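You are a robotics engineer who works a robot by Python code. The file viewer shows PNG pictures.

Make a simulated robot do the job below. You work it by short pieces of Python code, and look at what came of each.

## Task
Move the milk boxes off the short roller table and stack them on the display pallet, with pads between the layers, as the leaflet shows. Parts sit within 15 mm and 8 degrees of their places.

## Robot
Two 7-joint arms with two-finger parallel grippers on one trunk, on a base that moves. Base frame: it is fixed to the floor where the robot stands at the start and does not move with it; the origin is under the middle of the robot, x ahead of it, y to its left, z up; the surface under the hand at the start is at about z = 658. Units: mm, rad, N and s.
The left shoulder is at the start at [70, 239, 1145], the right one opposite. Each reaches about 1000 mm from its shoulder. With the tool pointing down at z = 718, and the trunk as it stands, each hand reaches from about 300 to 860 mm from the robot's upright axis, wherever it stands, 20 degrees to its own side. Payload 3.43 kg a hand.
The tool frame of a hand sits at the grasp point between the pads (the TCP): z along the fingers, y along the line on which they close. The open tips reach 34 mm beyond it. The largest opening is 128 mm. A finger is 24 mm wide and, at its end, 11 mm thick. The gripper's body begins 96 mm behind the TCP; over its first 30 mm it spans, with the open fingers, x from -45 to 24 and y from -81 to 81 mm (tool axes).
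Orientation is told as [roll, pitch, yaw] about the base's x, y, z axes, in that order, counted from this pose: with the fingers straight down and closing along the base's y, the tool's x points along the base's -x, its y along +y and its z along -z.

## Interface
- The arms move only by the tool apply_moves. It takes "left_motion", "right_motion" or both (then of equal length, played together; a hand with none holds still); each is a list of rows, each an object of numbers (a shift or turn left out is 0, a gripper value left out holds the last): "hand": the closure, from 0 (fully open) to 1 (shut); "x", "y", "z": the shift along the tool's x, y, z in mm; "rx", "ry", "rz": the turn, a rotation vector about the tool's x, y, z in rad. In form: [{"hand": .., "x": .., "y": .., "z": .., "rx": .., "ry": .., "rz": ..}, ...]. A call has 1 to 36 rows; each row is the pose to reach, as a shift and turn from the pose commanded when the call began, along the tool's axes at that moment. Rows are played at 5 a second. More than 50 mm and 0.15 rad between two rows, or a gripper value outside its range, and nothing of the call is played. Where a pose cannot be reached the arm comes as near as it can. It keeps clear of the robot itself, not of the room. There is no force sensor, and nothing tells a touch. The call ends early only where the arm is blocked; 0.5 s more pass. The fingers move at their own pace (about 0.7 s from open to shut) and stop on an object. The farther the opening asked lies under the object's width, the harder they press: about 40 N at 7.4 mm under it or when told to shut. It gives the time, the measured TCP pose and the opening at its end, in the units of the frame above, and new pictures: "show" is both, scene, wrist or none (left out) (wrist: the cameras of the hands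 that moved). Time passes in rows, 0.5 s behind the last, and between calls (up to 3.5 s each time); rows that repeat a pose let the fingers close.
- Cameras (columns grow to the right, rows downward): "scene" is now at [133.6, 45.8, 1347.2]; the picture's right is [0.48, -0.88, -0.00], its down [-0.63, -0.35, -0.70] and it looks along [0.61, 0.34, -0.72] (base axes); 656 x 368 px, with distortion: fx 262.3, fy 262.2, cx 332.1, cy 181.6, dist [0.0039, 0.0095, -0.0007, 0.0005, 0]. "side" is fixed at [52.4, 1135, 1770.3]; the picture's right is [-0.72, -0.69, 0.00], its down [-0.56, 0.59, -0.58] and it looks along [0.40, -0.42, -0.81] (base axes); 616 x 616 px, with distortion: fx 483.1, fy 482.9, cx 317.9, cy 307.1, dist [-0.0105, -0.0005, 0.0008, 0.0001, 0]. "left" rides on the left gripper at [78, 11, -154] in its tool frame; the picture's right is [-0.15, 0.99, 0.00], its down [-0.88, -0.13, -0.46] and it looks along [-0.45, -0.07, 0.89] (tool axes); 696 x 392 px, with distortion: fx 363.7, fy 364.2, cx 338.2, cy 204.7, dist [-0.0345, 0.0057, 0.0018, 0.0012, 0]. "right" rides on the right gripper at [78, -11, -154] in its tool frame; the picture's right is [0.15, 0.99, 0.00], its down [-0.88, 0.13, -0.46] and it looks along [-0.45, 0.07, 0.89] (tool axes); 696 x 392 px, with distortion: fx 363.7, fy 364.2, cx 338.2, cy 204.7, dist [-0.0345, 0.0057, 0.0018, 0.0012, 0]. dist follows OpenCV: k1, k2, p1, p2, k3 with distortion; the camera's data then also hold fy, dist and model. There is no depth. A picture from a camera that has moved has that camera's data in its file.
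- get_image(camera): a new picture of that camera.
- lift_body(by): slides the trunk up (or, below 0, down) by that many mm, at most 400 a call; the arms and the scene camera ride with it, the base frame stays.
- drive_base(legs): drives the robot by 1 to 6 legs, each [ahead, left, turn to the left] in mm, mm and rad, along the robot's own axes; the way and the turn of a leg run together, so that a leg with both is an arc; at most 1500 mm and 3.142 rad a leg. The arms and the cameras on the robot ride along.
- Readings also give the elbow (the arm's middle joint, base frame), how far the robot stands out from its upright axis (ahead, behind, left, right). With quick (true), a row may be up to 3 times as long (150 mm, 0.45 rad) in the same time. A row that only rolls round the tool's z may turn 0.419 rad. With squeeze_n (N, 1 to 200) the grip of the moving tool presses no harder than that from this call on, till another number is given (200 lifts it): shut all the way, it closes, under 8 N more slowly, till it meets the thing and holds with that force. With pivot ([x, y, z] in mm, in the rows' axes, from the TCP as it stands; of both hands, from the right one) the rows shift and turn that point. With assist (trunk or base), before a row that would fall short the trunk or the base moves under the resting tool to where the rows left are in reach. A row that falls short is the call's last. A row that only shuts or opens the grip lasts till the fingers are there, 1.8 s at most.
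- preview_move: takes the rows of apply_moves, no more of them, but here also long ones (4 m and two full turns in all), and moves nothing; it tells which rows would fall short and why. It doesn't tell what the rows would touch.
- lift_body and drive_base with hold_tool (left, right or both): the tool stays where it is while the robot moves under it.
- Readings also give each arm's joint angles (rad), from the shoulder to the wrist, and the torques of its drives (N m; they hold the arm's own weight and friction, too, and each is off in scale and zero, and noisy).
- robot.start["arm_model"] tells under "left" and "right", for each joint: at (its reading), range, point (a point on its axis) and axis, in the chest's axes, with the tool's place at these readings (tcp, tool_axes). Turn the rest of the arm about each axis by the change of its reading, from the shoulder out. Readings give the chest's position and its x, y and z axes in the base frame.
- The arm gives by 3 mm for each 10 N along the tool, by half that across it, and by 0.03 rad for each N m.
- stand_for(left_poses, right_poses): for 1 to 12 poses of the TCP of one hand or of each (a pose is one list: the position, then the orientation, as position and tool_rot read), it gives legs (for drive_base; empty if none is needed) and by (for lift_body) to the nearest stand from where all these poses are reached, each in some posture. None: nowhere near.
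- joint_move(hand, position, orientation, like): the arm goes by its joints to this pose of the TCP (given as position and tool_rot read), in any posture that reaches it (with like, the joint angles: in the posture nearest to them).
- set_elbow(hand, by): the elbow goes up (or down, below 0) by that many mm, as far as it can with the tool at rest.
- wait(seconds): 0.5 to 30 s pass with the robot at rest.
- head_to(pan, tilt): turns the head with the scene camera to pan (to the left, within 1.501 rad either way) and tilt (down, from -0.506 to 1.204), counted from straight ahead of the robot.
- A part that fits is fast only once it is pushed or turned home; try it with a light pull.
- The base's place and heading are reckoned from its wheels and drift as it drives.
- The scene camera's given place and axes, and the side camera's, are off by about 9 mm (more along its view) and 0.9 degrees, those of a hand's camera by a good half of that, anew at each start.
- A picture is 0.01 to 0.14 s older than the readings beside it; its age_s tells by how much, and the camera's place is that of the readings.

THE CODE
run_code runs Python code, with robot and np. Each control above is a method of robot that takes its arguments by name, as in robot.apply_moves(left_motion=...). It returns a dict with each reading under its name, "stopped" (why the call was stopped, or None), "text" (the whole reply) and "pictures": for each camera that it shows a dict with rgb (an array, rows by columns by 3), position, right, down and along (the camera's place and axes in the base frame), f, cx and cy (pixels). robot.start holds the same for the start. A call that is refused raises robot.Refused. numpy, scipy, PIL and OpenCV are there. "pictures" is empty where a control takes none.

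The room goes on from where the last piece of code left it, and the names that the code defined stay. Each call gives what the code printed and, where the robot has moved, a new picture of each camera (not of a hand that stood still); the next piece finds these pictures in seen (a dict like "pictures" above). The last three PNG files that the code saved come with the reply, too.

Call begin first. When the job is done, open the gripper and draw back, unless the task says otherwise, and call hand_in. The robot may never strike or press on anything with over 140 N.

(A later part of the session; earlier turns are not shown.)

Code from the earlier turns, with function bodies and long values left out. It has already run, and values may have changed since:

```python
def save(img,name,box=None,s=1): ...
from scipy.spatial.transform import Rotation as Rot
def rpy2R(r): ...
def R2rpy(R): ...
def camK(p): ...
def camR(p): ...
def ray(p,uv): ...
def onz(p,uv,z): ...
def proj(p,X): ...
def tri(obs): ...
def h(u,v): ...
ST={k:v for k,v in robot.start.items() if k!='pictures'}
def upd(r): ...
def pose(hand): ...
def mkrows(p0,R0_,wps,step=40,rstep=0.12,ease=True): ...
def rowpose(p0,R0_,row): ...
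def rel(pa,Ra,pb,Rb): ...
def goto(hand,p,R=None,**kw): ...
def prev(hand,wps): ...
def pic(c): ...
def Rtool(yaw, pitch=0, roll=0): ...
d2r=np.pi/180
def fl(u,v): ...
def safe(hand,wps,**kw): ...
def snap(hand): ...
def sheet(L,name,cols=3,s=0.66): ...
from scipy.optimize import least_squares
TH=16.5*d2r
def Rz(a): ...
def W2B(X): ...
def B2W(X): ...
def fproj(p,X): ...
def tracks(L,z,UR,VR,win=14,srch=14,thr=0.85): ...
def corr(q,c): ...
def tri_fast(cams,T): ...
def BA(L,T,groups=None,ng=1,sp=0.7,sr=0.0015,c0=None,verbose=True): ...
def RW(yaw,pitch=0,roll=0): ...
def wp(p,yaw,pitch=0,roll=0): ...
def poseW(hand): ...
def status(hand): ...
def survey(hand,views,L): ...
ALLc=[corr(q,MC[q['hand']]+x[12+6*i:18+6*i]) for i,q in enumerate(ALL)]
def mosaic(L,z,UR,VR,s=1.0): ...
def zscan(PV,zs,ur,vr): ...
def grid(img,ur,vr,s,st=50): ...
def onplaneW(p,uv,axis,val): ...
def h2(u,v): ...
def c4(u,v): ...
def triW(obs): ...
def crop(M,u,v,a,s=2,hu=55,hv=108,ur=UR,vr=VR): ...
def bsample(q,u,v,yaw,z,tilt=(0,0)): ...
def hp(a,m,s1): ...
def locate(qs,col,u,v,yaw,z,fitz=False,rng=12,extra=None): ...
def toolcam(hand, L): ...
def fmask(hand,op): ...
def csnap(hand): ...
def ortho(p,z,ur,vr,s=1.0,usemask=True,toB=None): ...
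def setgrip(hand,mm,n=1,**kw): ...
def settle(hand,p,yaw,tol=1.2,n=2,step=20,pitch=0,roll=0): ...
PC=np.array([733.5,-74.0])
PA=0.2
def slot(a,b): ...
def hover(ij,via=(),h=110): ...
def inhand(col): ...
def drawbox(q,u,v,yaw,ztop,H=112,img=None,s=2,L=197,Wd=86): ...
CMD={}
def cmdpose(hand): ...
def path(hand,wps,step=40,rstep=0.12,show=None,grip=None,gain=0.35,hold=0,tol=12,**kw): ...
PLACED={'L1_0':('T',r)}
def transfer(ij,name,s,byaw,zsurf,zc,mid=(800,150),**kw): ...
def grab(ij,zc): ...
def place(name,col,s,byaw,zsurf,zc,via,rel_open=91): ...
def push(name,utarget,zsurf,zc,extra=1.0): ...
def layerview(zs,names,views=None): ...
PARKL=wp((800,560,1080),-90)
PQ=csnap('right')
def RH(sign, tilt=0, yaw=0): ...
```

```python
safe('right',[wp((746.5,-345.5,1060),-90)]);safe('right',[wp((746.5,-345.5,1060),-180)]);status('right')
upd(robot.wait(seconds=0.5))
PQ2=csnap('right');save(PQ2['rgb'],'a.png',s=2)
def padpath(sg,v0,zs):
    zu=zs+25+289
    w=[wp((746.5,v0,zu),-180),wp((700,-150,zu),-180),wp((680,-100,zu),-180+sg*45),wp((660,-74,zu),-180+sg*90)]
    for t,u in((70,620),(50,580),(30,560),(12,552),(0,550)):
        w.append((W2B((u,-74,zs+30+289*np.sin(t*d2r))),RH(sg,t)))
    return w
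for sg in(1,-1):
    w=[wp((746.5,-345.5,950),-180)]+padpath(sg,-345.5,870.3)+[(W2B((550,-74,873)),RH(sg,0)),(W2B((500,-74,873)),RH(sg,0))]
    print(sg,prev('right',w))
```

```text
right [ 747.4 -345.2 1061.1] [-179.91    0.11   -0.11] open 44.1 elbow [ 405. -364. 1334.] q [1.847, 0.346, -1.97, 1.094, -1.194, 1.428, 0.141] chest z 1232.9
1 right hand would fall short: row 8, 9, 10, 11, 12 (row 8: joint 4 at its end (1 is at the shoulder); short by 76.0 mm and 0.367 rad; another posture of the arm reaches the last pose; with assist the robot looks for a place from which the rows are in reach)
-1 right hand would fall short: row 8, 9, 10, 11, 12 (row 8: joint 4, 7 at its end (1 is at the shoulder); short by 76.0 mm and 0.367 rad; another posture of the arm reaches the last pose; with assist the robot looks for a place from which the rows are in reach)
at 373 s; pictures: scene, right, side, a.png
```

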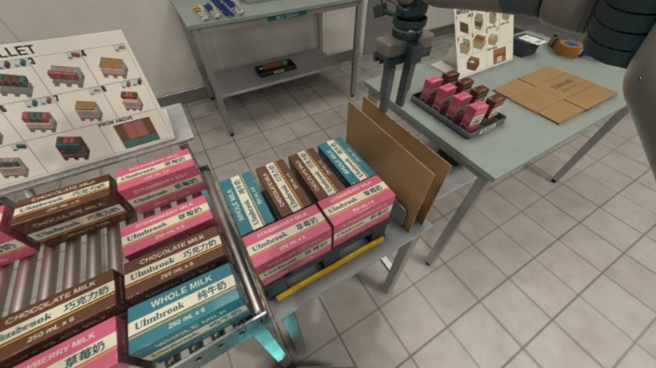

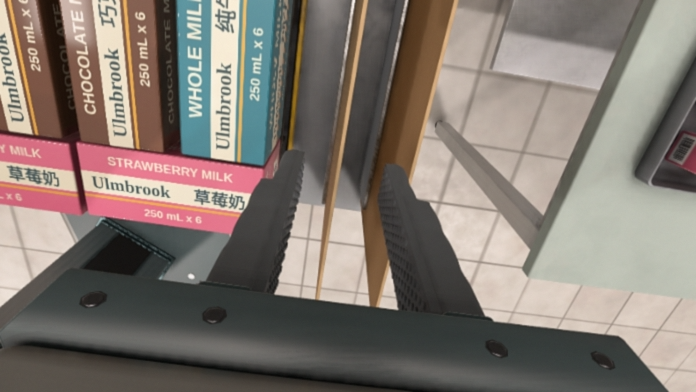

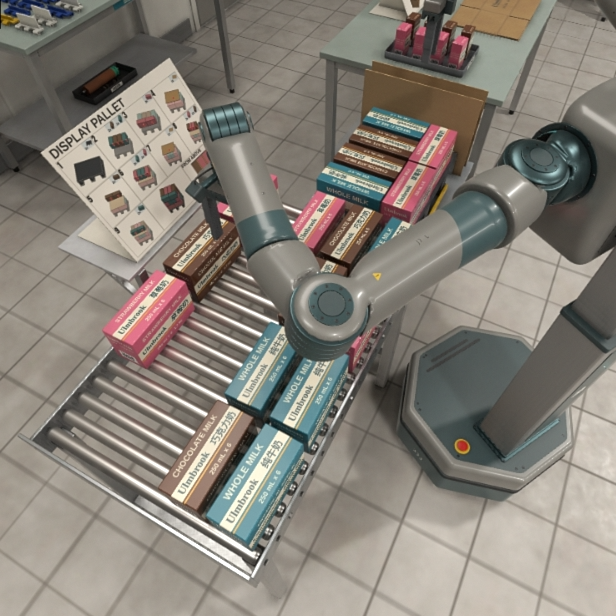

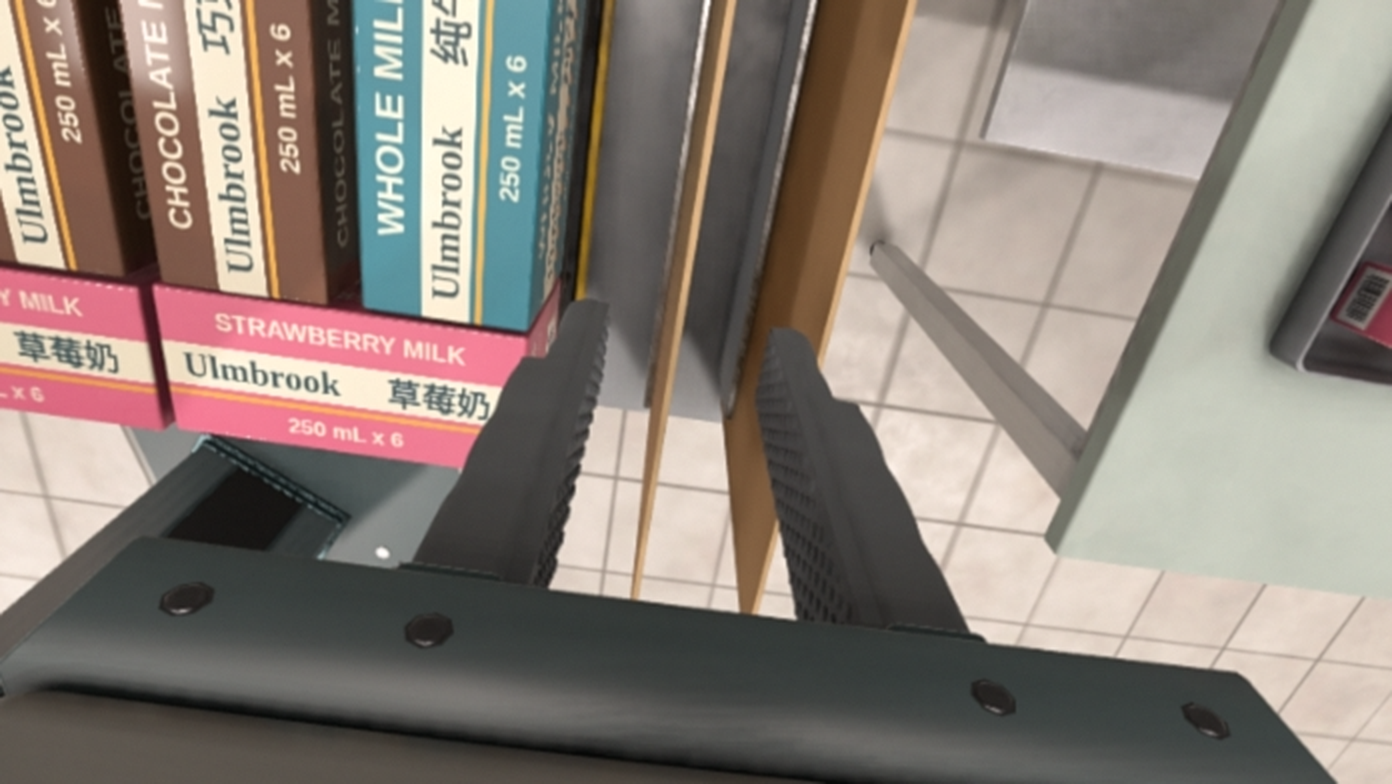

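```python
def padpath(sg,v0,zs):
    zu=zs+25+289
    w=[wp((746.5,v0,zu),-180),wp((720,-150,zu),-180),wp((700,-100,zu),-180+sg*45),wp((700,-74,zu),-180+sg*90)]
    for t,u,z in((70,690,305),(50,680,260),(30,670,190),(12,660,125),(0,640,80),(0,555,50)):
        w.append((W2B((u,-74,zs+z)),RH(sg,t)))
    return w
for sg in(1,-1):
    w=[wp((746.5,-345.5,950),-180)]+padpath(sg,-345.5,870.3)+[(W2B((550,-74,873)),RH(sg,0)),(W2B((500,-74,873)),RH(sg,0))]
    print(sg,prev('right',w))
ur,vr=(520,980),(-440,-300)
save(np.hstack([grid(ortho(q,941,ur,vr,2,False)[0],ur,vr,2,20) for q in(PQ,PQ2,ALLc[15],ALLc[14])]),'a.png')
```

```text
1 right hand would fall short: row 9, 10, 11, 12, 13 (row 9: joint 5 at its end (1 is at the shoulder); short by 57.0 mm and 0.314 rad; another posture of the arm reaches the last pose; with assist the robot looks for a place from which the rows are in reach)
-1 right hand would fall short: row 9, 10, 11, 12, 13 (row 9: joint 5, 7 at its end (1 is at the shoulder); short by 57.0 mm and 0.314 rad; another posture of the arm reaches the last pose; with assist the robot looks for a place from which the rows are in reach)
at 373 s; pictures: scene, side, a.png
```

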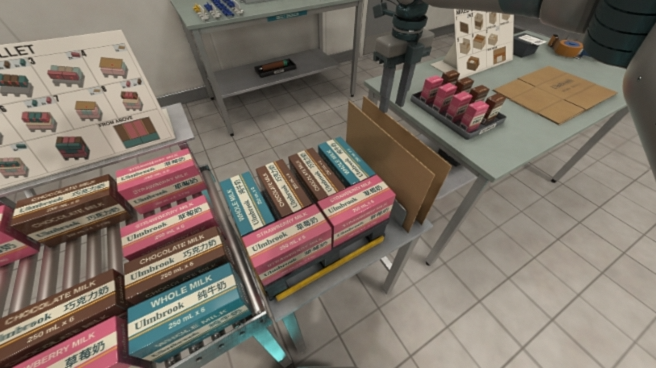

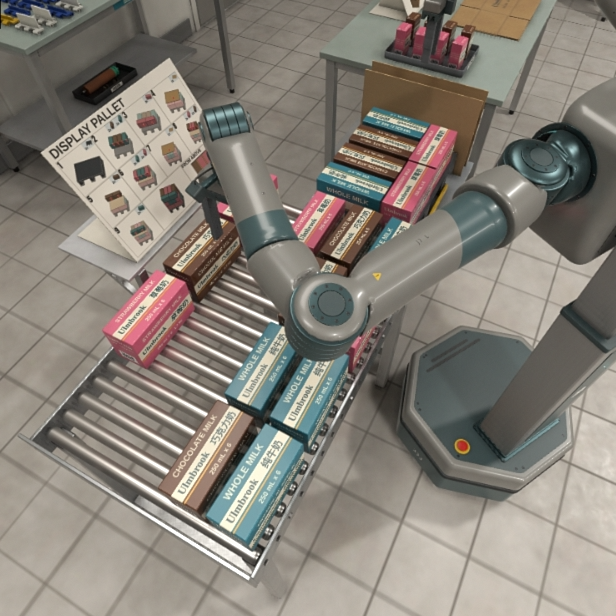

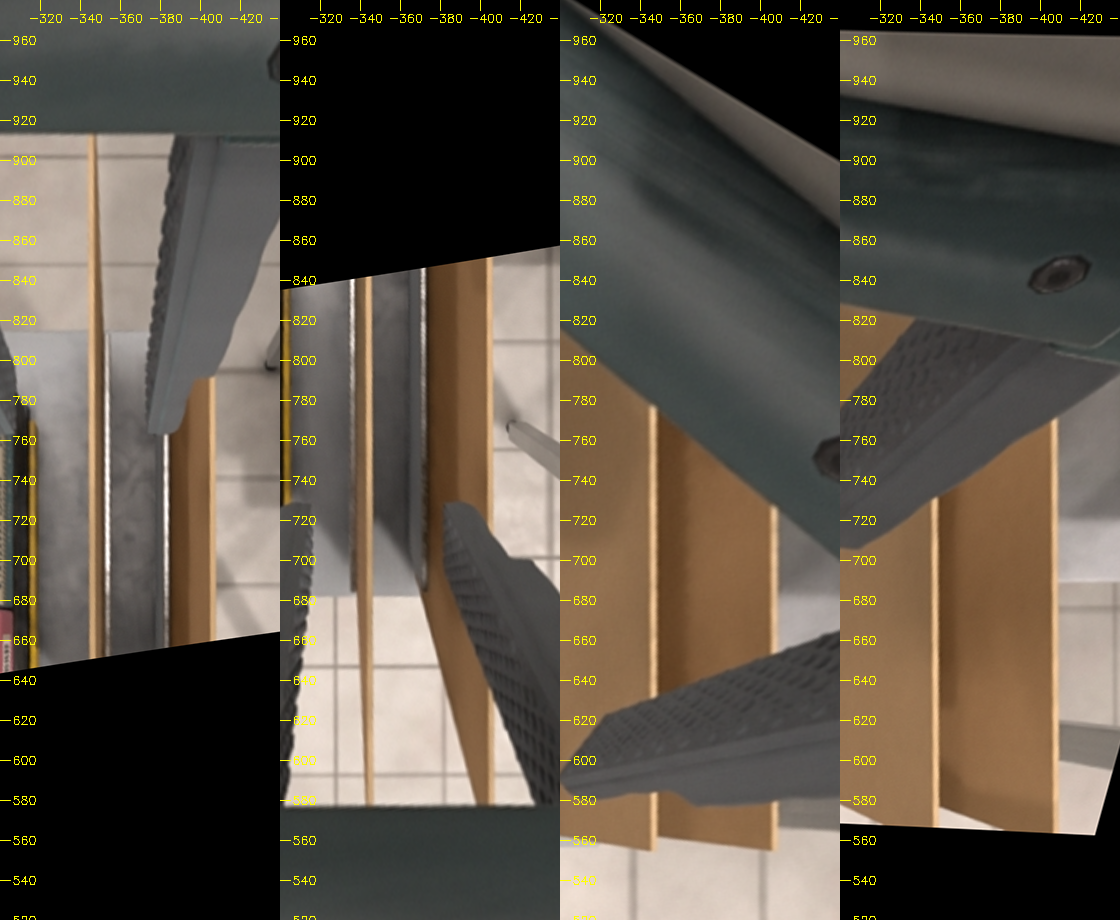

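```python
AM=robot.start['arm_model']
def FK(hand,q,chest=None):
    m=AM[hand];R=np.eye(3);t=np.zeros(3);pts=[];axs=[]
    for i in range(7):
        p=np.array(m['point'][i]);a=np.array(m['axis'][i]);a=a/np.linalg.norm(a)
        pts.append(R@p+t);axs.append(R@a)
        Ri=Rot.from_rotvec(a*(q[i]-m['at'][i])).as_matrix();t=R@(p-Ri@p)+t;R=R@Ri
    C=np.array(ST['chest axes']).T;c=np.array(chest if chest is not None else ST['chest position'])
    Rt=C@R@np.array(m['tool_axes']).T
    return C@(R@np.array(m['tcp'])+t)+c,Rt,np.array(pts)@C.T+c,np.array(axs)@C.T
p,R,pts,_=FK('right',ST['right_joint angles']);print(p,pose('right')[0],pts[3],ST['right_elbow']);print(Rot.from_matrix(R.T@pose('right')[1]).as_rotvec())
def swivel(pts):
    S,E,Wr=pts[1],pts[3],pts[5];n=(Wr-S)/np.linalg.norm(Wr-S);e=E-S-n*((E-S)@n)
    up=np.array([0,0,1.])-n*n[2];up/=np.linalg.norm(up);side=np.cross(n,up)
    return np.arctan2(e@side,e@up)
def IK(hand,p,R,q0,sw,chest=None):
    def res(q):
        pp,RR,pts,_=FK(hand,q,chest);d=(swivel(pts)-sw+np.pi)%(2*np.pi)-np.pi
        return np.r_[(pp-p)/300,Rot.from_matrix(RR@R.T).as_rotvec(),d]
    s=least_squares(res,q0,method='lm');return s.x,s.cost
print(swivel(pts)/d2r)
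def interp(w,n=4):
    out=[w[0]]
    for (pa,Ra),(pb,Rb) in zip(w[:-1],w[1:]):
        rv=Rot.from_matrix(Ra.T@Rb).as_rotvec()
        out+=[(pa+(pb-pa)*t,Ra@Rot.from_rotvec(rv*t).as_matrix()) for t in np.arange(1,n+1)/n]
    return out
w=[pose('right')]+padpath(1,-345.5,870.3)+[(W2B((550,-74,873)),RH(1,0)),(W2B((500,-74,873)),RH(1,0))]
for sw in(75,100,120,140):
    q=np.array(ST['right_joint angles']);print('swivel',sw)
    for k,(p,R) in enumerate(interp(w)):
        q,c=IK('right',p,R,q,sw*d2r)
        if k%4==0 and k>=16: print(k//4,np.round(q,2),np.round(B2W(FK('right',q)[2][3])),round(c,4))
```

```text
[ 809.713 -120.607 1062.949] [ 814.7 -118.7 1061.2] [ 492.378 -234.543 1333.844] [491.3, -234.0, 1334.1]
[-0.003 -0.005 -0.001]
67.89643772326703
swivel 75
4 [ 1.98  0.16 -1.66  1.48 -1.17  1.59 -0.79] [ 441. -290. 1401.] 0.0
5 [ 2.    0.3  -1.65  1.85 -1.46  1.32 -0.54] [ 398. -338. 1405.] 0.0
6 [ 1.92  0.4  -1.73  2.18 -2.02  1.19 -0.15] [ 382. -373. 1368.] 0.0
7 [ 1.7   0.42 -1.9   2.39 -2.78  1.33  0.18] [ 392. -390. 1274.] 0.0
8 [ 1.43  0.41 -2.1   2.35 -3.48  1.47  0.29] [ 388. -389. 1161.] 0.0
9 [ 1.25  0.42 -2.21  2.23 -3.9   1.53  0.36] [ 368. -380. 1089.] 0.0
10 [ 1.12  0.49 -2.31  2.33 -4.11  1.63  0.29] [ 322. -389. 1043.] 0.0
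11 [ 1.04  0.48 -2.33  2.21 -4.18  1.61  0.36] [ 310. -380. 1017.] 0.0
12 [ 0.98  0.54 -2.38  2.28 -4.3   1.65  0.3 ] [ 277. -387. 1001.] 0.0
swivel 100
4 [ 1.72  0.13 -1.27  1.48 -1.45  1.9  -0.7 ] [ 471. -295. 1306.] 0.0
5 [ 1.68  0.27 -1.25  1.85 -1.68  1.7  -0.54] [ 436. -344. 1291.] 0.0
6 [ 1.55  0.38 -1.31  2.18 -2.1   1.56 -0.35] [ 407. -380. 1234.] 0.0
7 [ 1.31  0.46 -1.48  2.39 -2.77  1.48 -0.23] [ 370. -395. 1134.] 0.0
8 [ 1.06  0.52 -1.67  2.35 -3.47  1.33 -0.12] [ 314. -392. 1040.] 0.0
9 [ 0.9   0.56 -1.77  2.23 -3.95  1.23  0.06] [ 271. -382.  991.] 0.0
10 [ 0.75  0.66 -1.85  2.33 -4.17  1.27  0.06] [ 204. -388.  967.] 0.0
11 [ 0.69  0.66 -1.87  2.21 -4.27  1.24  0.16] [ 190. -379.  952.] 0.0
12 [ 0.61  0.73 -1.89  2.28 -4.37  1.25  0.14] [ 148. -383.  948.] 0.0
swivel 120
4 [ 1.53  0.04 -0.97  1.48 -1.68  2.16 -0.7 ] [ 494. -268. 1235.] 0.0
5 [ 1.46  0.16 -0.96  1.85 -1.86  2.   -0.6 ] [ 466. -312. 1204.] 0.0
6 [ 1.29  0.27 -1.01  2.18 -2.23  1.84 -0.54] [ 427. -343. 1133.] 0.0
7 [ 1.01  0.39 -1.15  2.39 -2.81  1.6  -0.55] [ 355. -356. 1028.] 0.0
8 [ 0.73  0.5  -1.3   2.35 -3.43  1.22 -0.46] [ 260. -351.  949.] 0.0
9 [ 0.57  0.56 -1.38  2.23 -3.92  0.99 -0.21] [ 200. -342.  917.] 0.0
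10 [ 0.4   0.68 -1.42  2.33 -4.14  0.98 -0.14] [ 117. -345.  909.] 0.0
11 [ 0.35  0.68 -1.44  2.21 -4.28  0.93 -0.  ] [ 102. -336.  902.] 0.0
12 [ 0.24  0.75 -1.43  2.28 -4.39  0.93  0.02] [  54. -337.  909.] 0.0
swivel 140
4 [ 1.38 -0.1  -0.69  1.48 -1.97  2.42 -0.79] [ 514. -218. 1177.] 0.0
5 [ 1.28 -0.01 -0.69  1.85 -2.12  2.28 -0.75] [ 491. -250. 1134.] 0.0
6 [ 1.08  0.1  -0.75  2.18 -2.42  2.09 -0.79] [ 444. -274. 1051.] 0.0
7 [ 0.76  0.24 -0.87  2.39 -2.88  1.7  -0.88] [ 343. -282.  941.] 0.0
8 [ 0.45  0.38 -0.98  2.35 -3.35  1.13 -0.83] [ 218. -277.  875.] 0.0
9 [ 0.28  0.46 -1.02  2.23 -3.79  0.77 -0.54] [ 143. -268.  857.] 0.0
10 [ 0.07  0.58 -1.02  2.33 -4.02  0.7  -0.41] [  48. -268.  862.] 0.0
11 [ 0.03  0.59 -1.03  2.21 -4.22  0.63 -0.21] [  33. -261.  862.] 0.0
12 [-0.1   0.65 -0.99  2.28 -4.35  0.61 -0.15] [ -19. -259.  876.] 0.0
at 373 s; pictures: none, as the robot has not moved
```

```python
safe('right',[wp((560,-380,1200),-180)]);status('right')
q=np.array(ST['right_joint angles']);like=q.copy();like[4]+=np.pi;like[5]*=-1
p,R=wp((560,-380,1200),0)
try:
    r=upd(robot.joint_move(hand='right',position=[float(a) for a in p],orientation=[float(a) for a in R2rpy(R)],like=[float(a) for a in like]));CMD.pop('right',None)
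    print(r['text'][:200]);status('right')
except robot.Refused as e: print('refused',e)
```

```text
right [ 558.8 -381.4 1200.3] [179.86  -0.06  -0.11] open 44.1 elbow [ 221. -437. 1418.] q [2.197, 0.756, -1.983, 1.621, -1.127, 1.588, 0.253] chest z 1231.8
time_s: 381.2
left_position: [609.3, 764.9, 1081.8]
left_tool_rot: [-0.001, 0.0, -1.283]
left_opening: 127.6
left_joint angles: [1.754, 1.763, -1.473, 1.934, 1.639, -1.841, -0.866]
left_joint torques:
right [ 559.9 -379.9 1199.9] [ 0.06 -0.06  0.06] open 44.1 elbow [ 224. -435. 1415.] q [2.192, 0.75, -1.976, 1.616, 2.012, -1.595, 0.253] chest z 1232.0
at 381 s; pictures: scene, right, side
```

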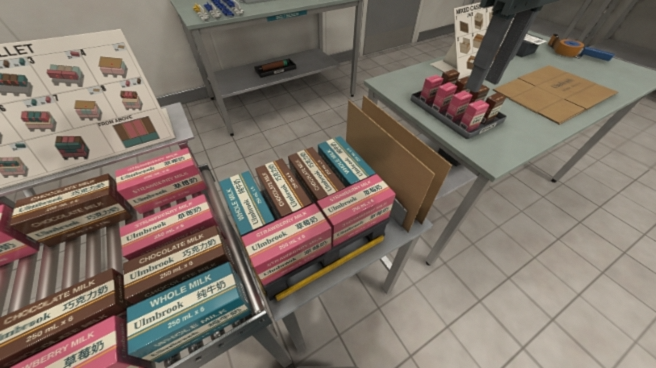

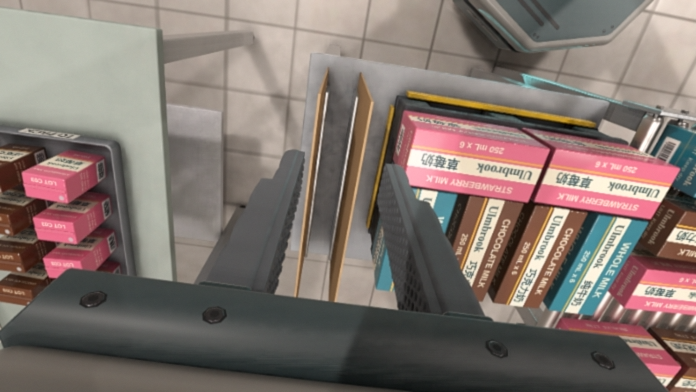

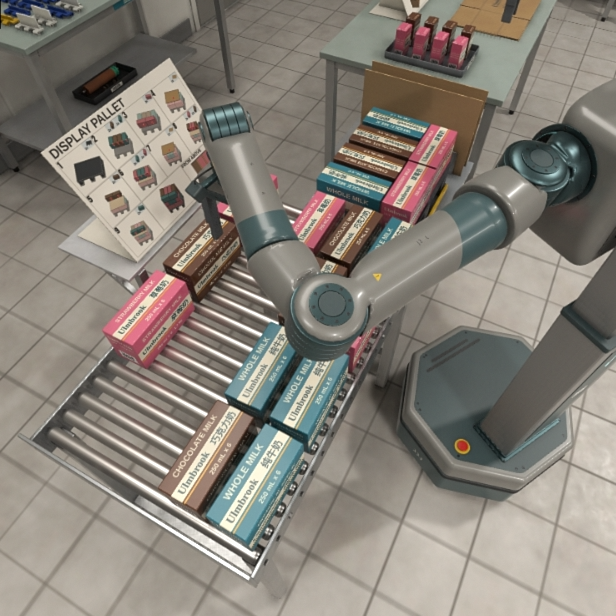

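```python
safe('right',[wp((746.5,-345.3,1040),0.2)]);status('right')
def padpath(v0,zs):
    zu=zs+25+289
    w=[wp((746.5,v0,zu),0.2),wp((720,-150,zu),0),wp((700,-100,zu),45),wp((700,-74,zu),90)]
    for t,u,z in((70,690,305),(50,680,260),(30,670,190),(12,660,125),(0,640,80),(0,555,50)):
        w.append((W2B((u,-74,zs+z)),RH(-1,t)))
    return w
w=[wp((746.5,-345.5,950),0.2)]+padpath(-345.5,870.3)+[(W2B((550,-74,873)),RH(-1,0)),(W2B((500,-74,873)),RH(-1,0))]
print(prev('right',w))
```

```text
right [ 747.7 -346.3 1039. ] [ 0.12 -0.17 -0.06] open 44.1 elbow [ 408. -365. 1320.] q [1.826, 0.342, -1.984, 1.093, 1.939, -1.403, 0.143] chest z 1230.1
every row is in reach
at 383 s; pictures: scene, right, side
```

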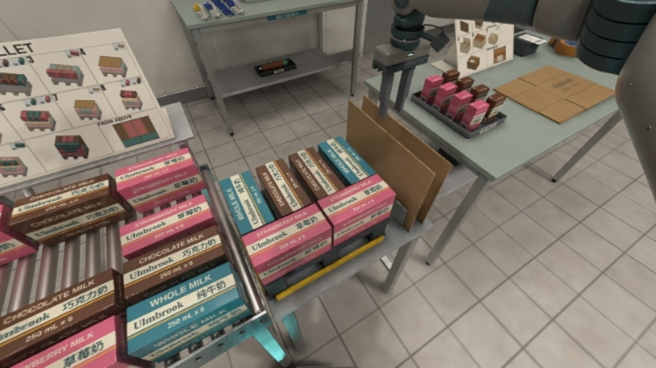

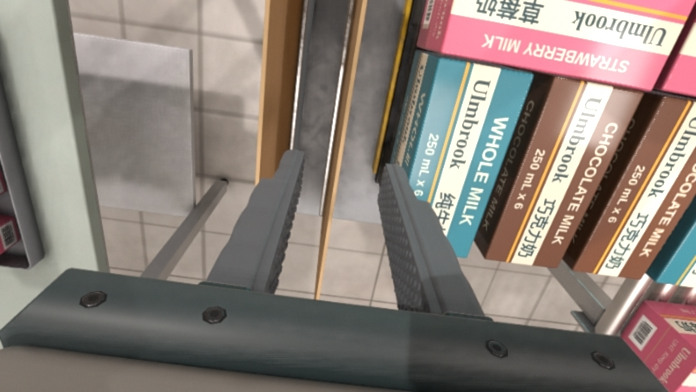

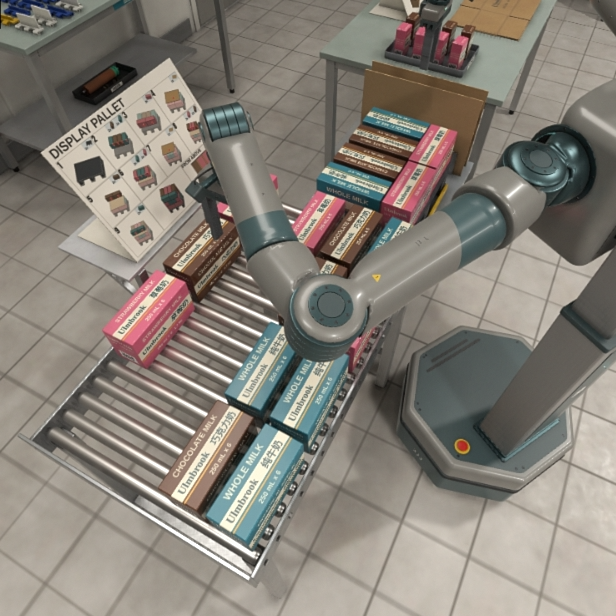

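```python
goto('right',*wp((746,-345.3,944),0.2),step=20);settle('right',(746,-345.3,944),0.2);status('right')
setgrip('right',14);setgrip('right',0);status('right')
goto('right',*wp((746,-345.3,1070),0.2),step=15)
goto('right',*wp((746,-345.3,1184),0.2),step=25);status('right')
r=upd(robot.head_to(pan=0.0,tilt=0.65));save(r['pictures']['scene']['rgb'],'a.png',s=2)
```

```text
right [ 745.3 -344.8  944.4] [ 0.12 -0.17 -0.06] open 44.1 elbow [ 418. -370. 1268.] q [1.696, 0.342, -2.0, 1.105, 1.861, -1.285, 0.168] chest z 1230.9
right [ 746.5 -344.7  943.8] [ 0.17  0.23 -0.23] open 2.0 elbow [ 415. -368. 1268.] q [1.696, 0.346, -2.002, 1.114, 1.854, -1.276, 0.175] chest z 1230.9
right [ 746.2 -346.3 1183.3] [ 0.17  0.11 -0.29] open 2.0 elbow [ 405. -340. 1387.] q [1.991, 0.3, -1.93, 0.96, 2.019, -1.62, 0.072] chest z 1230.3
at 392 s; pictures: scene, right, side, a.png
```

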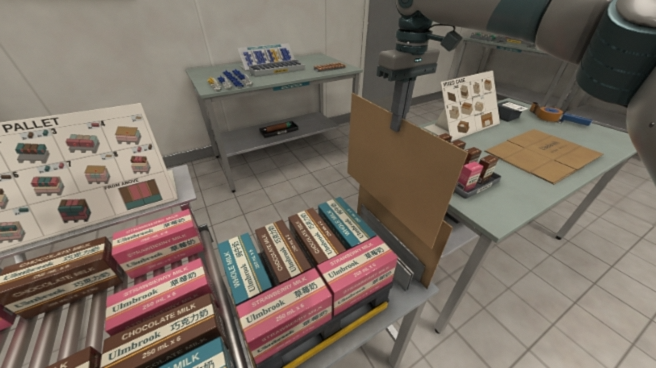

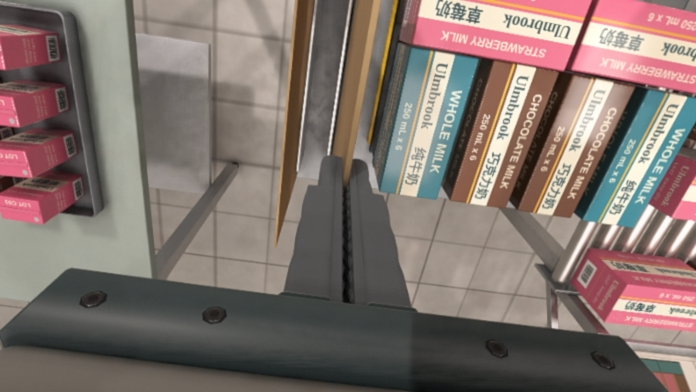

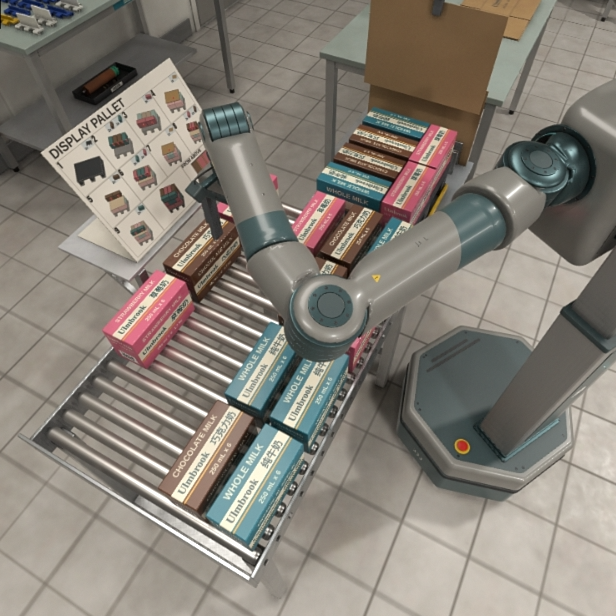

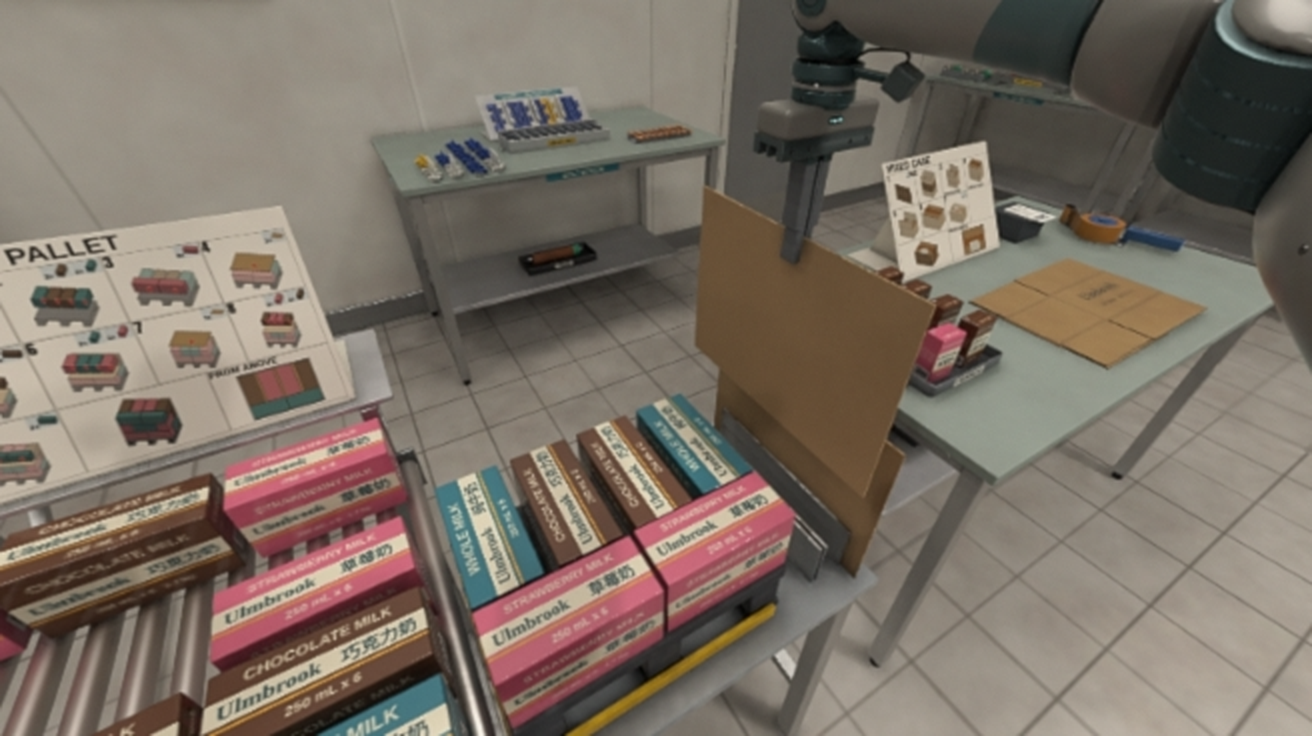

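```python
w=padpath(-345.3,870.3)
def smooth(hand,w,step=25,rstep=0.07,**kw):
    # one continuous run without stops at the waypoints
    p0,R0_=cmdpose(hand);ww=[(p0,R0_)]+list(w);out=[]
    for (pa,Ra),(pb,Rb) in zip(ww[:-1],ww[1:]):
        rv=Rot.from_matrix(Ra.T@Rb).as_rotvec();n=max(1,int(np.ceil(max(np.linalg.norm(pb-pa)/step,np.linalg.norm(rv)/rstep))))
        out+=[(pa+(pb-pa)*t,Ra@Rot.from_rotvec(rv*t).as_matrix()) for t in np.arange(1,n+1)/n]
    return path(hand,out,step=step*1.1,rstep=rstep*1.1,**kw)
print(prev('right',w))
smooth('right',w[1:4]);status('right')
smooth('right',w[4:9]);print(B2W(pose('right')[0]),ST['right_joint angles'],B2W(ST['right_elbow']),ST['right_opening'])
save(pic('scene')['rgb'],'a.png',s=2)
```

```text
every row is in reach
right [ 699.6  -74.6 1184.9] [90.13  0.06 -0.06] open 2.0 elbow [ 436. -293. 1397.] q [1.977, 0.171, -1.634, 1.497, 1.967, -1.604, -0.777] chest z 1232.4
[639.812 -74.066 952.7  ] [1.199, 0.463, -2.131, 2.255, -0.775, -1.487, 0.293] [ 345.161 -387.488 1072.1  ] 2.0
at 404 s; pictures: scene, right, side, a.png
```

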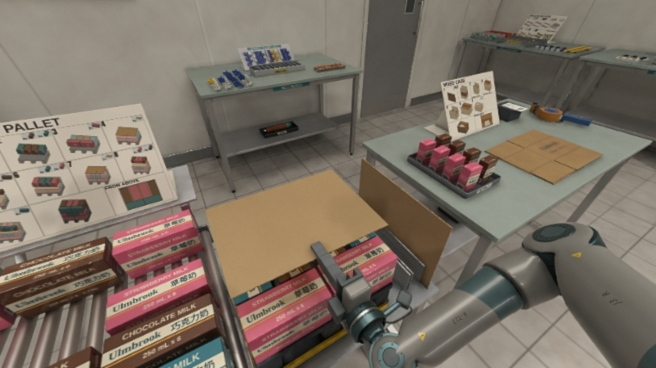

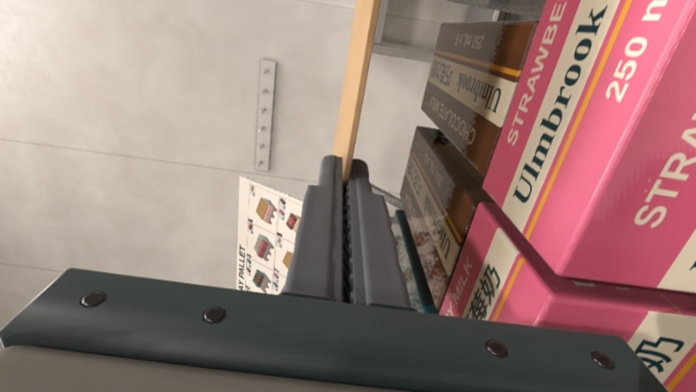

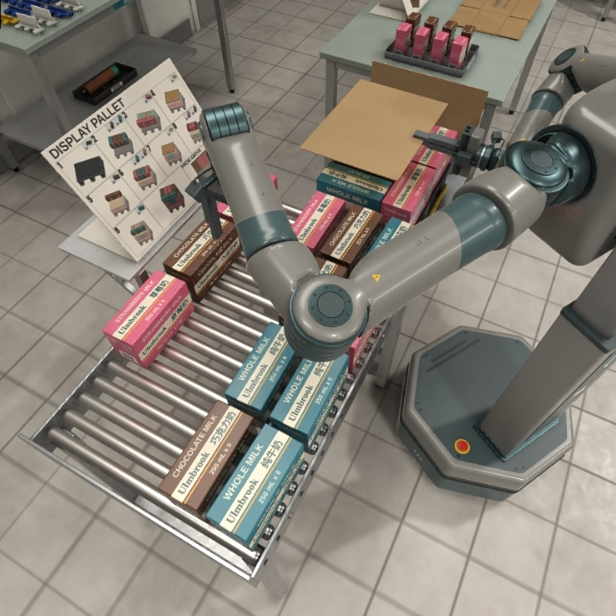

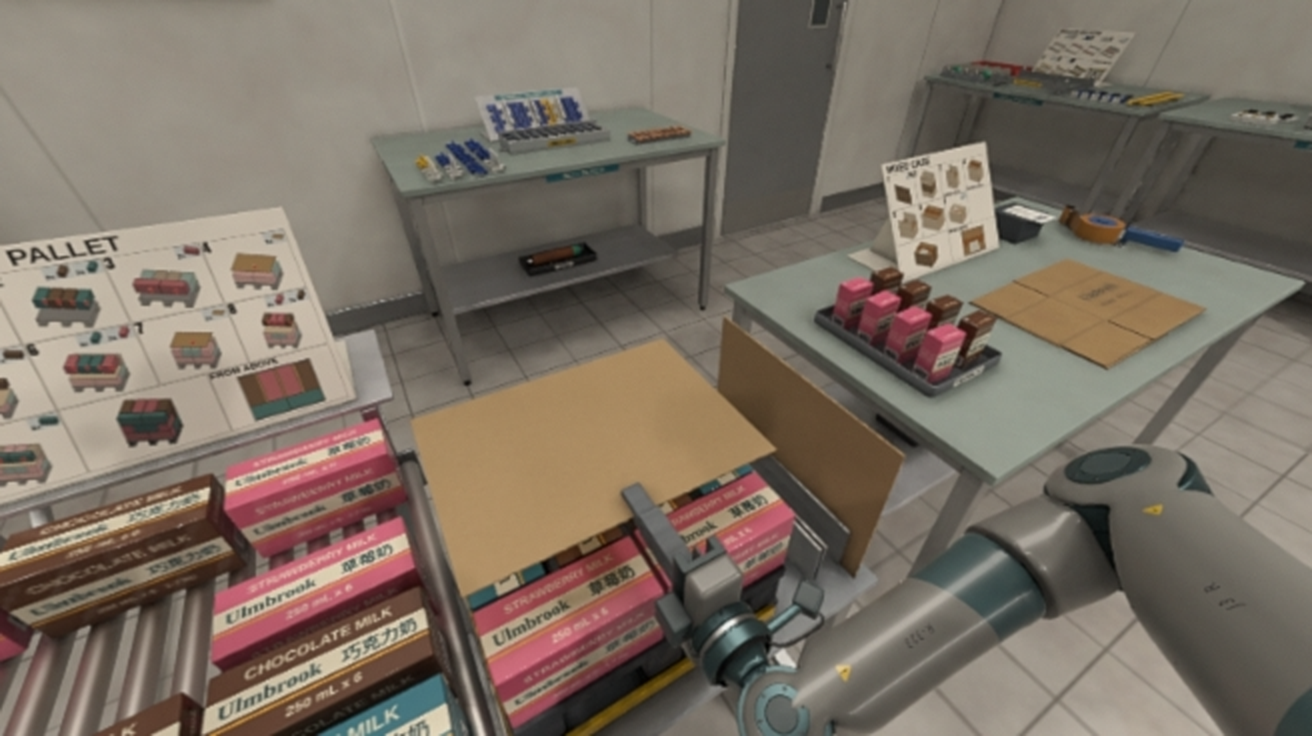

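```python
smooth('right',[(W2B((552,-74,925)),RH(-1,0,PA))],step=20)
goto('right',W2B((550,-74,882)),RH(-1,0,PA),step=12);print(B2W(pose('right')[0]),B2W(pose('right')[1].T).T)
safe('left',[wp((760,250,1150),-90),wp((700,10,1170),-90,-8)]);upd(robot.wait(seconds=0.5))
q=csnap('left');ur,vr=(520,960),(-330,200)
save(grid(ortho(q,883.5,ur,vr,2)[0],ur,vr,2),'a.png')
```

```text
[550.963 -74.031 882.5  ] [[ 0.006  0.002  1.   ]
 [-1.    -0.004  0.006]
 [ 0.004 -1.     0.002]]
at 412 s; pictures: scene, right, left, side, a.png
```

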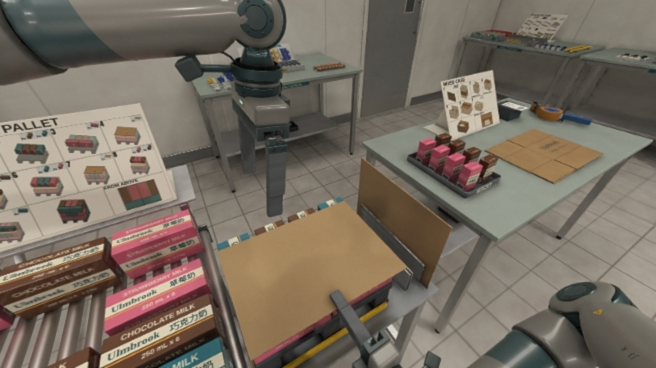

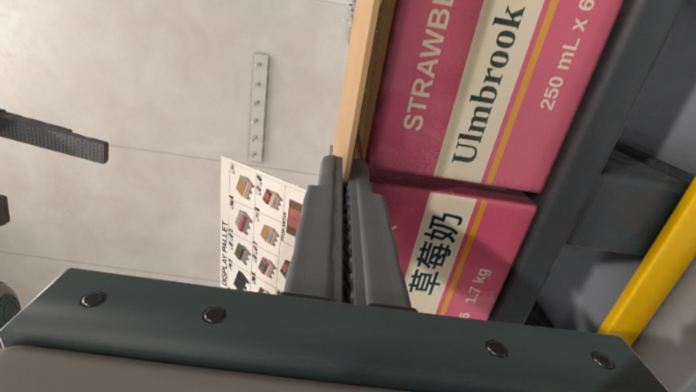

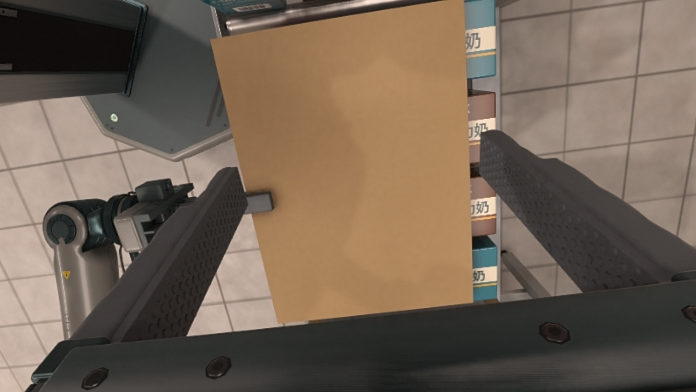

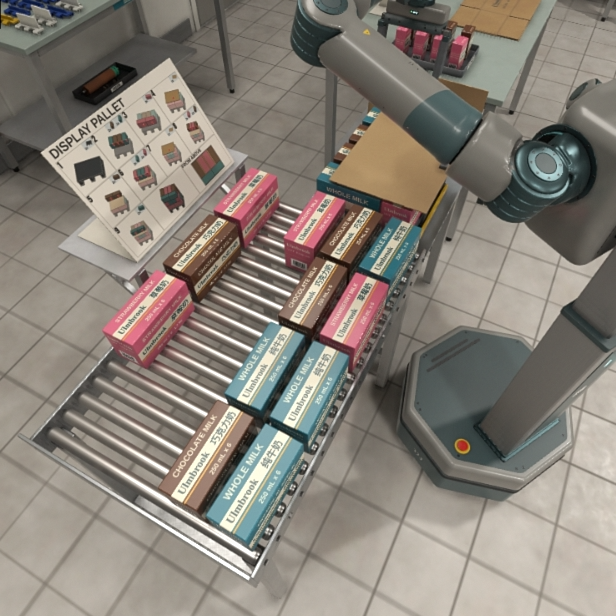

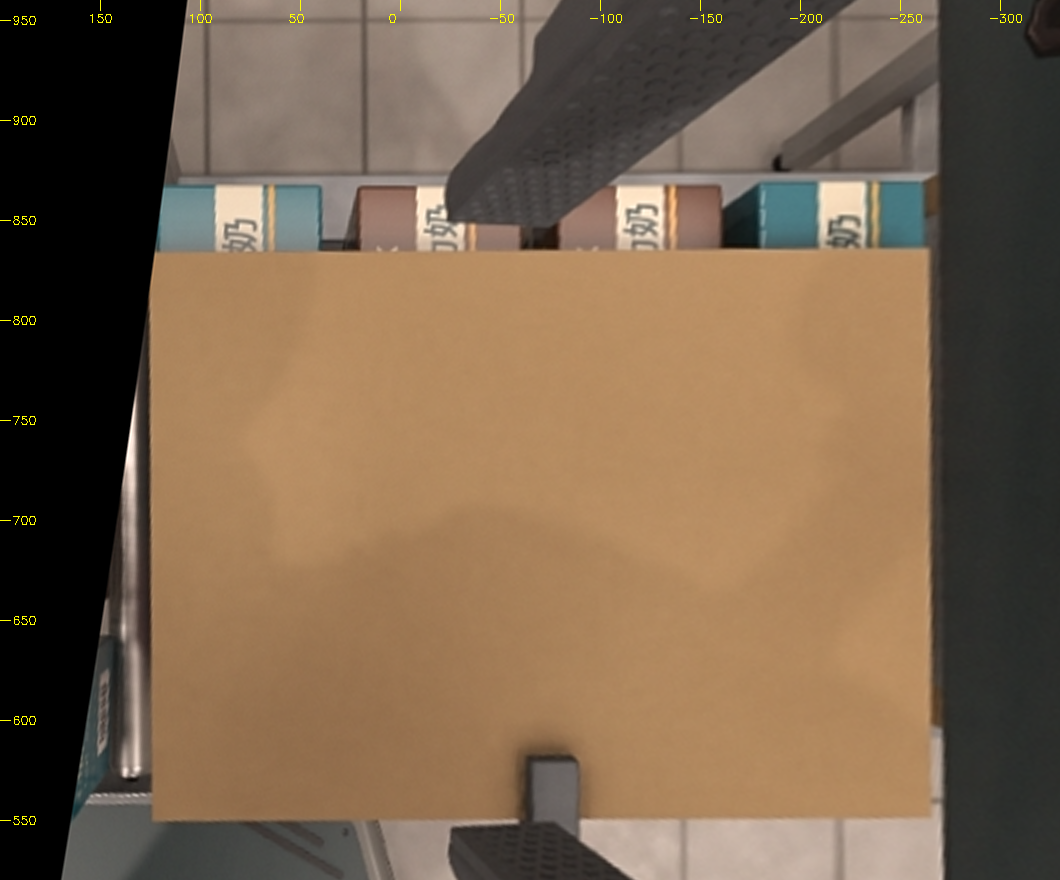

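```python
goto('right',W2B((550,-78,879)),RH(-1,0,PA),step=5)
goto('right',W2B((550,-78,872.3)),RH(-1,0,PA),step=3,gain=0);print(B2W(pose('right')[0]))
setgrip('right',26)
goto('right',W2B((490,-78,872.3)),RH(-1,0,PA),step=12);print(B2W(pose('right')[0]),ST['right_joint angles'])
q=csnap('left');save(grid(ortho(q,873.5,ur,vr,2)[0],ur,vr,2),'a.png')
for w in ([(W2B((470,-200,880)),RH(-1,0,0)),(W2B((450,-400,950)),RH(-1,10,-10))],):
    print(prev('right',w))
```

```text
[549.273 -78.328 871.9  ]
[489.792 -78.439 873.9  ] [0.803, 0.684, -2.157, 2.306, -1.222, -1.438, 0.209]
every row is in reach
at 418 s; pictures: scene, right, side, a.png
```

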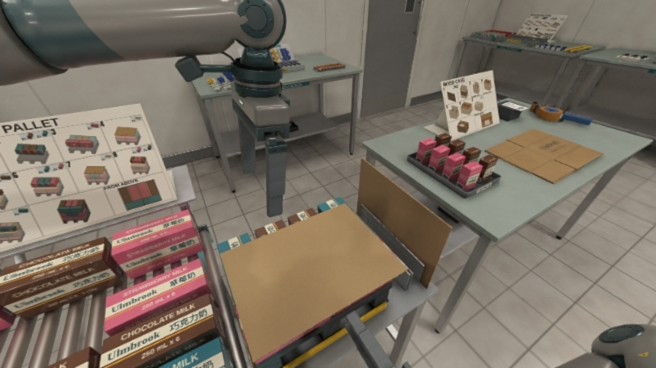

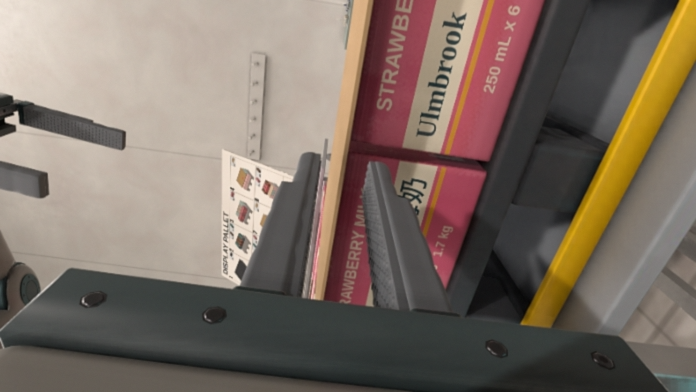

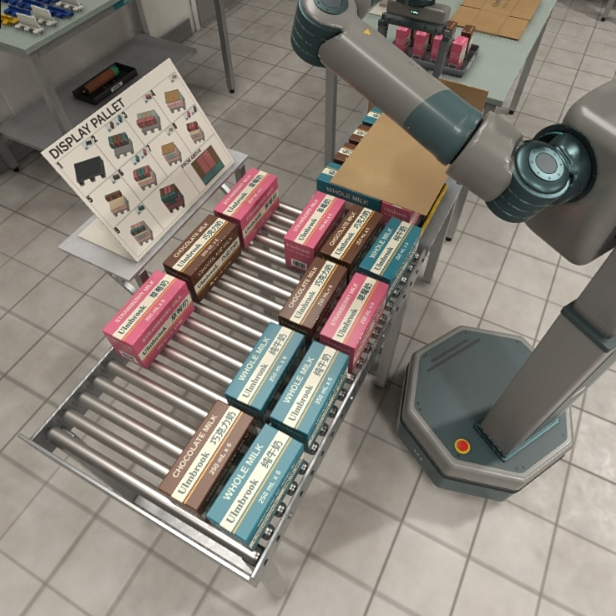

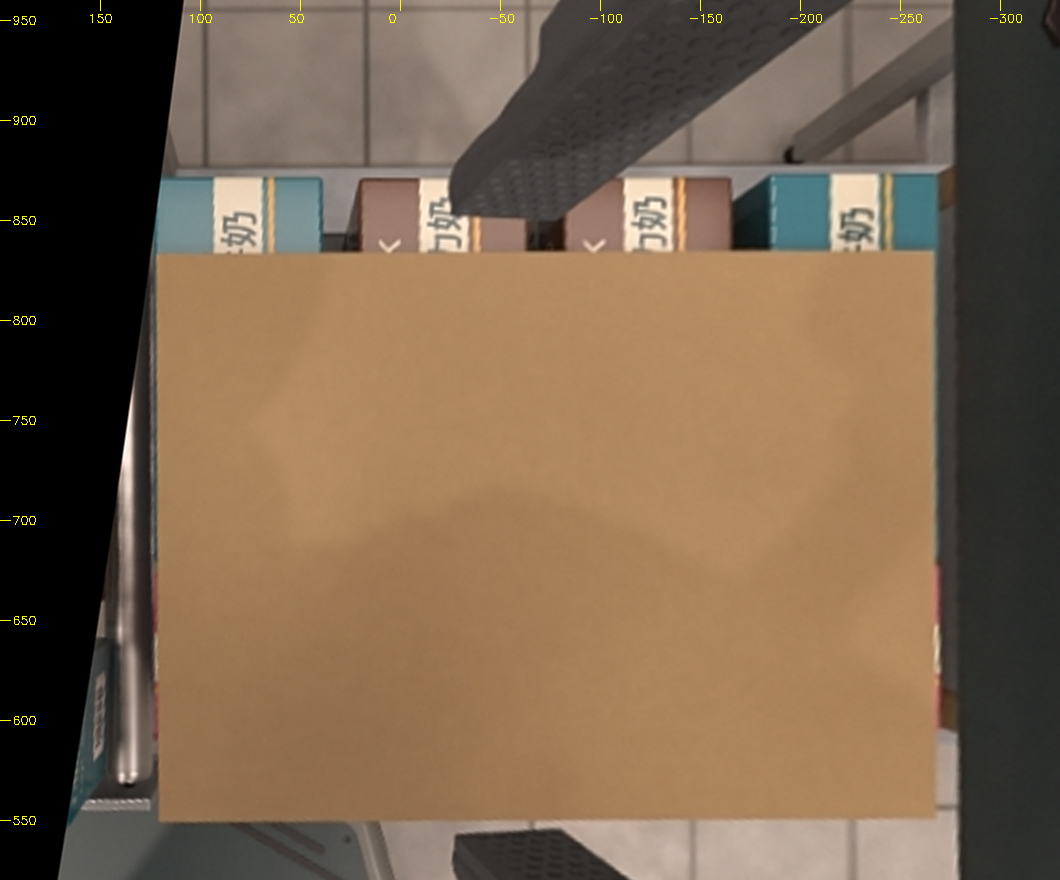

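```python
wout=[(W2B((470,-200,880)),RH(-1,0,0)),(W2B((450,-400,950)),RH(-1,10,-10)),(W2B((440,-450,1060)),RH(-1,50,-20)),wp((400,-470,1180),50)]
t=prev('right',wout);print(t)
assert 'every row' in t
smooth('right',wout,step=35,rstep=0.1);status('right')
def pushpad(ufront,utarget,zs):
    u0=ufront-12-12;z=zs-12+34;v=-74
    safe('left',[wp((u0+40,-20,zs+190),-30),wp((u0,v,zs+90),PA)],grip=0)
    goto('left',*wp((u0,v,z),PA),step=20);settle('left',(u0,v,z),PA);status('left')
    goto('left',*wp((utarget-12,v,z),PA),step=4);status('left')
    goto('left',*wp((utarget-12-14,v,z),PA),step=7)
    goto('left',*wp((utarget-12-14,v,zs+110),PA),step=25)
    safe('left',[wp((690,-10,zs+290),-85,-8)]);upd(robot.wait(seconds=0.5))
    q=csnap('left');save(grid(ortho(q,zs+3,ur,vr,2)[0],ur,vr,2),'a.png');return q
q=pushpad(550,589,870.3)
```

```text
every row is in reach
right [ 397.3 -471.1 1179.5] [49.91  0.06  0.06] open 26.1 elbow [  73. -480. 1315.] q [2.04, 1.189, -1.658, 1.824, 1.831, -1.859, -0.731] chest z 1229.2
left [526.4 -74.2 891.2] [ 0.   -0.11  0.23] open 127.6 elbow [ 738.  153. 1272.] q [1.705, 0.105, -2.004, 2.032, 1.504, -1.138, 2.436] chest z 1229.8
left [576.1 -73.9 891.8] [ 0.   -0.06 -0.34] open 127.6 elbow [ 747.  183. 1277.] q [1.707, 0.18, -2.021, 1.969, 1.524, -1.122, 2.297] chest z 1231.5
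at 440 s; pictures: scene, right, left, side, a.png
```

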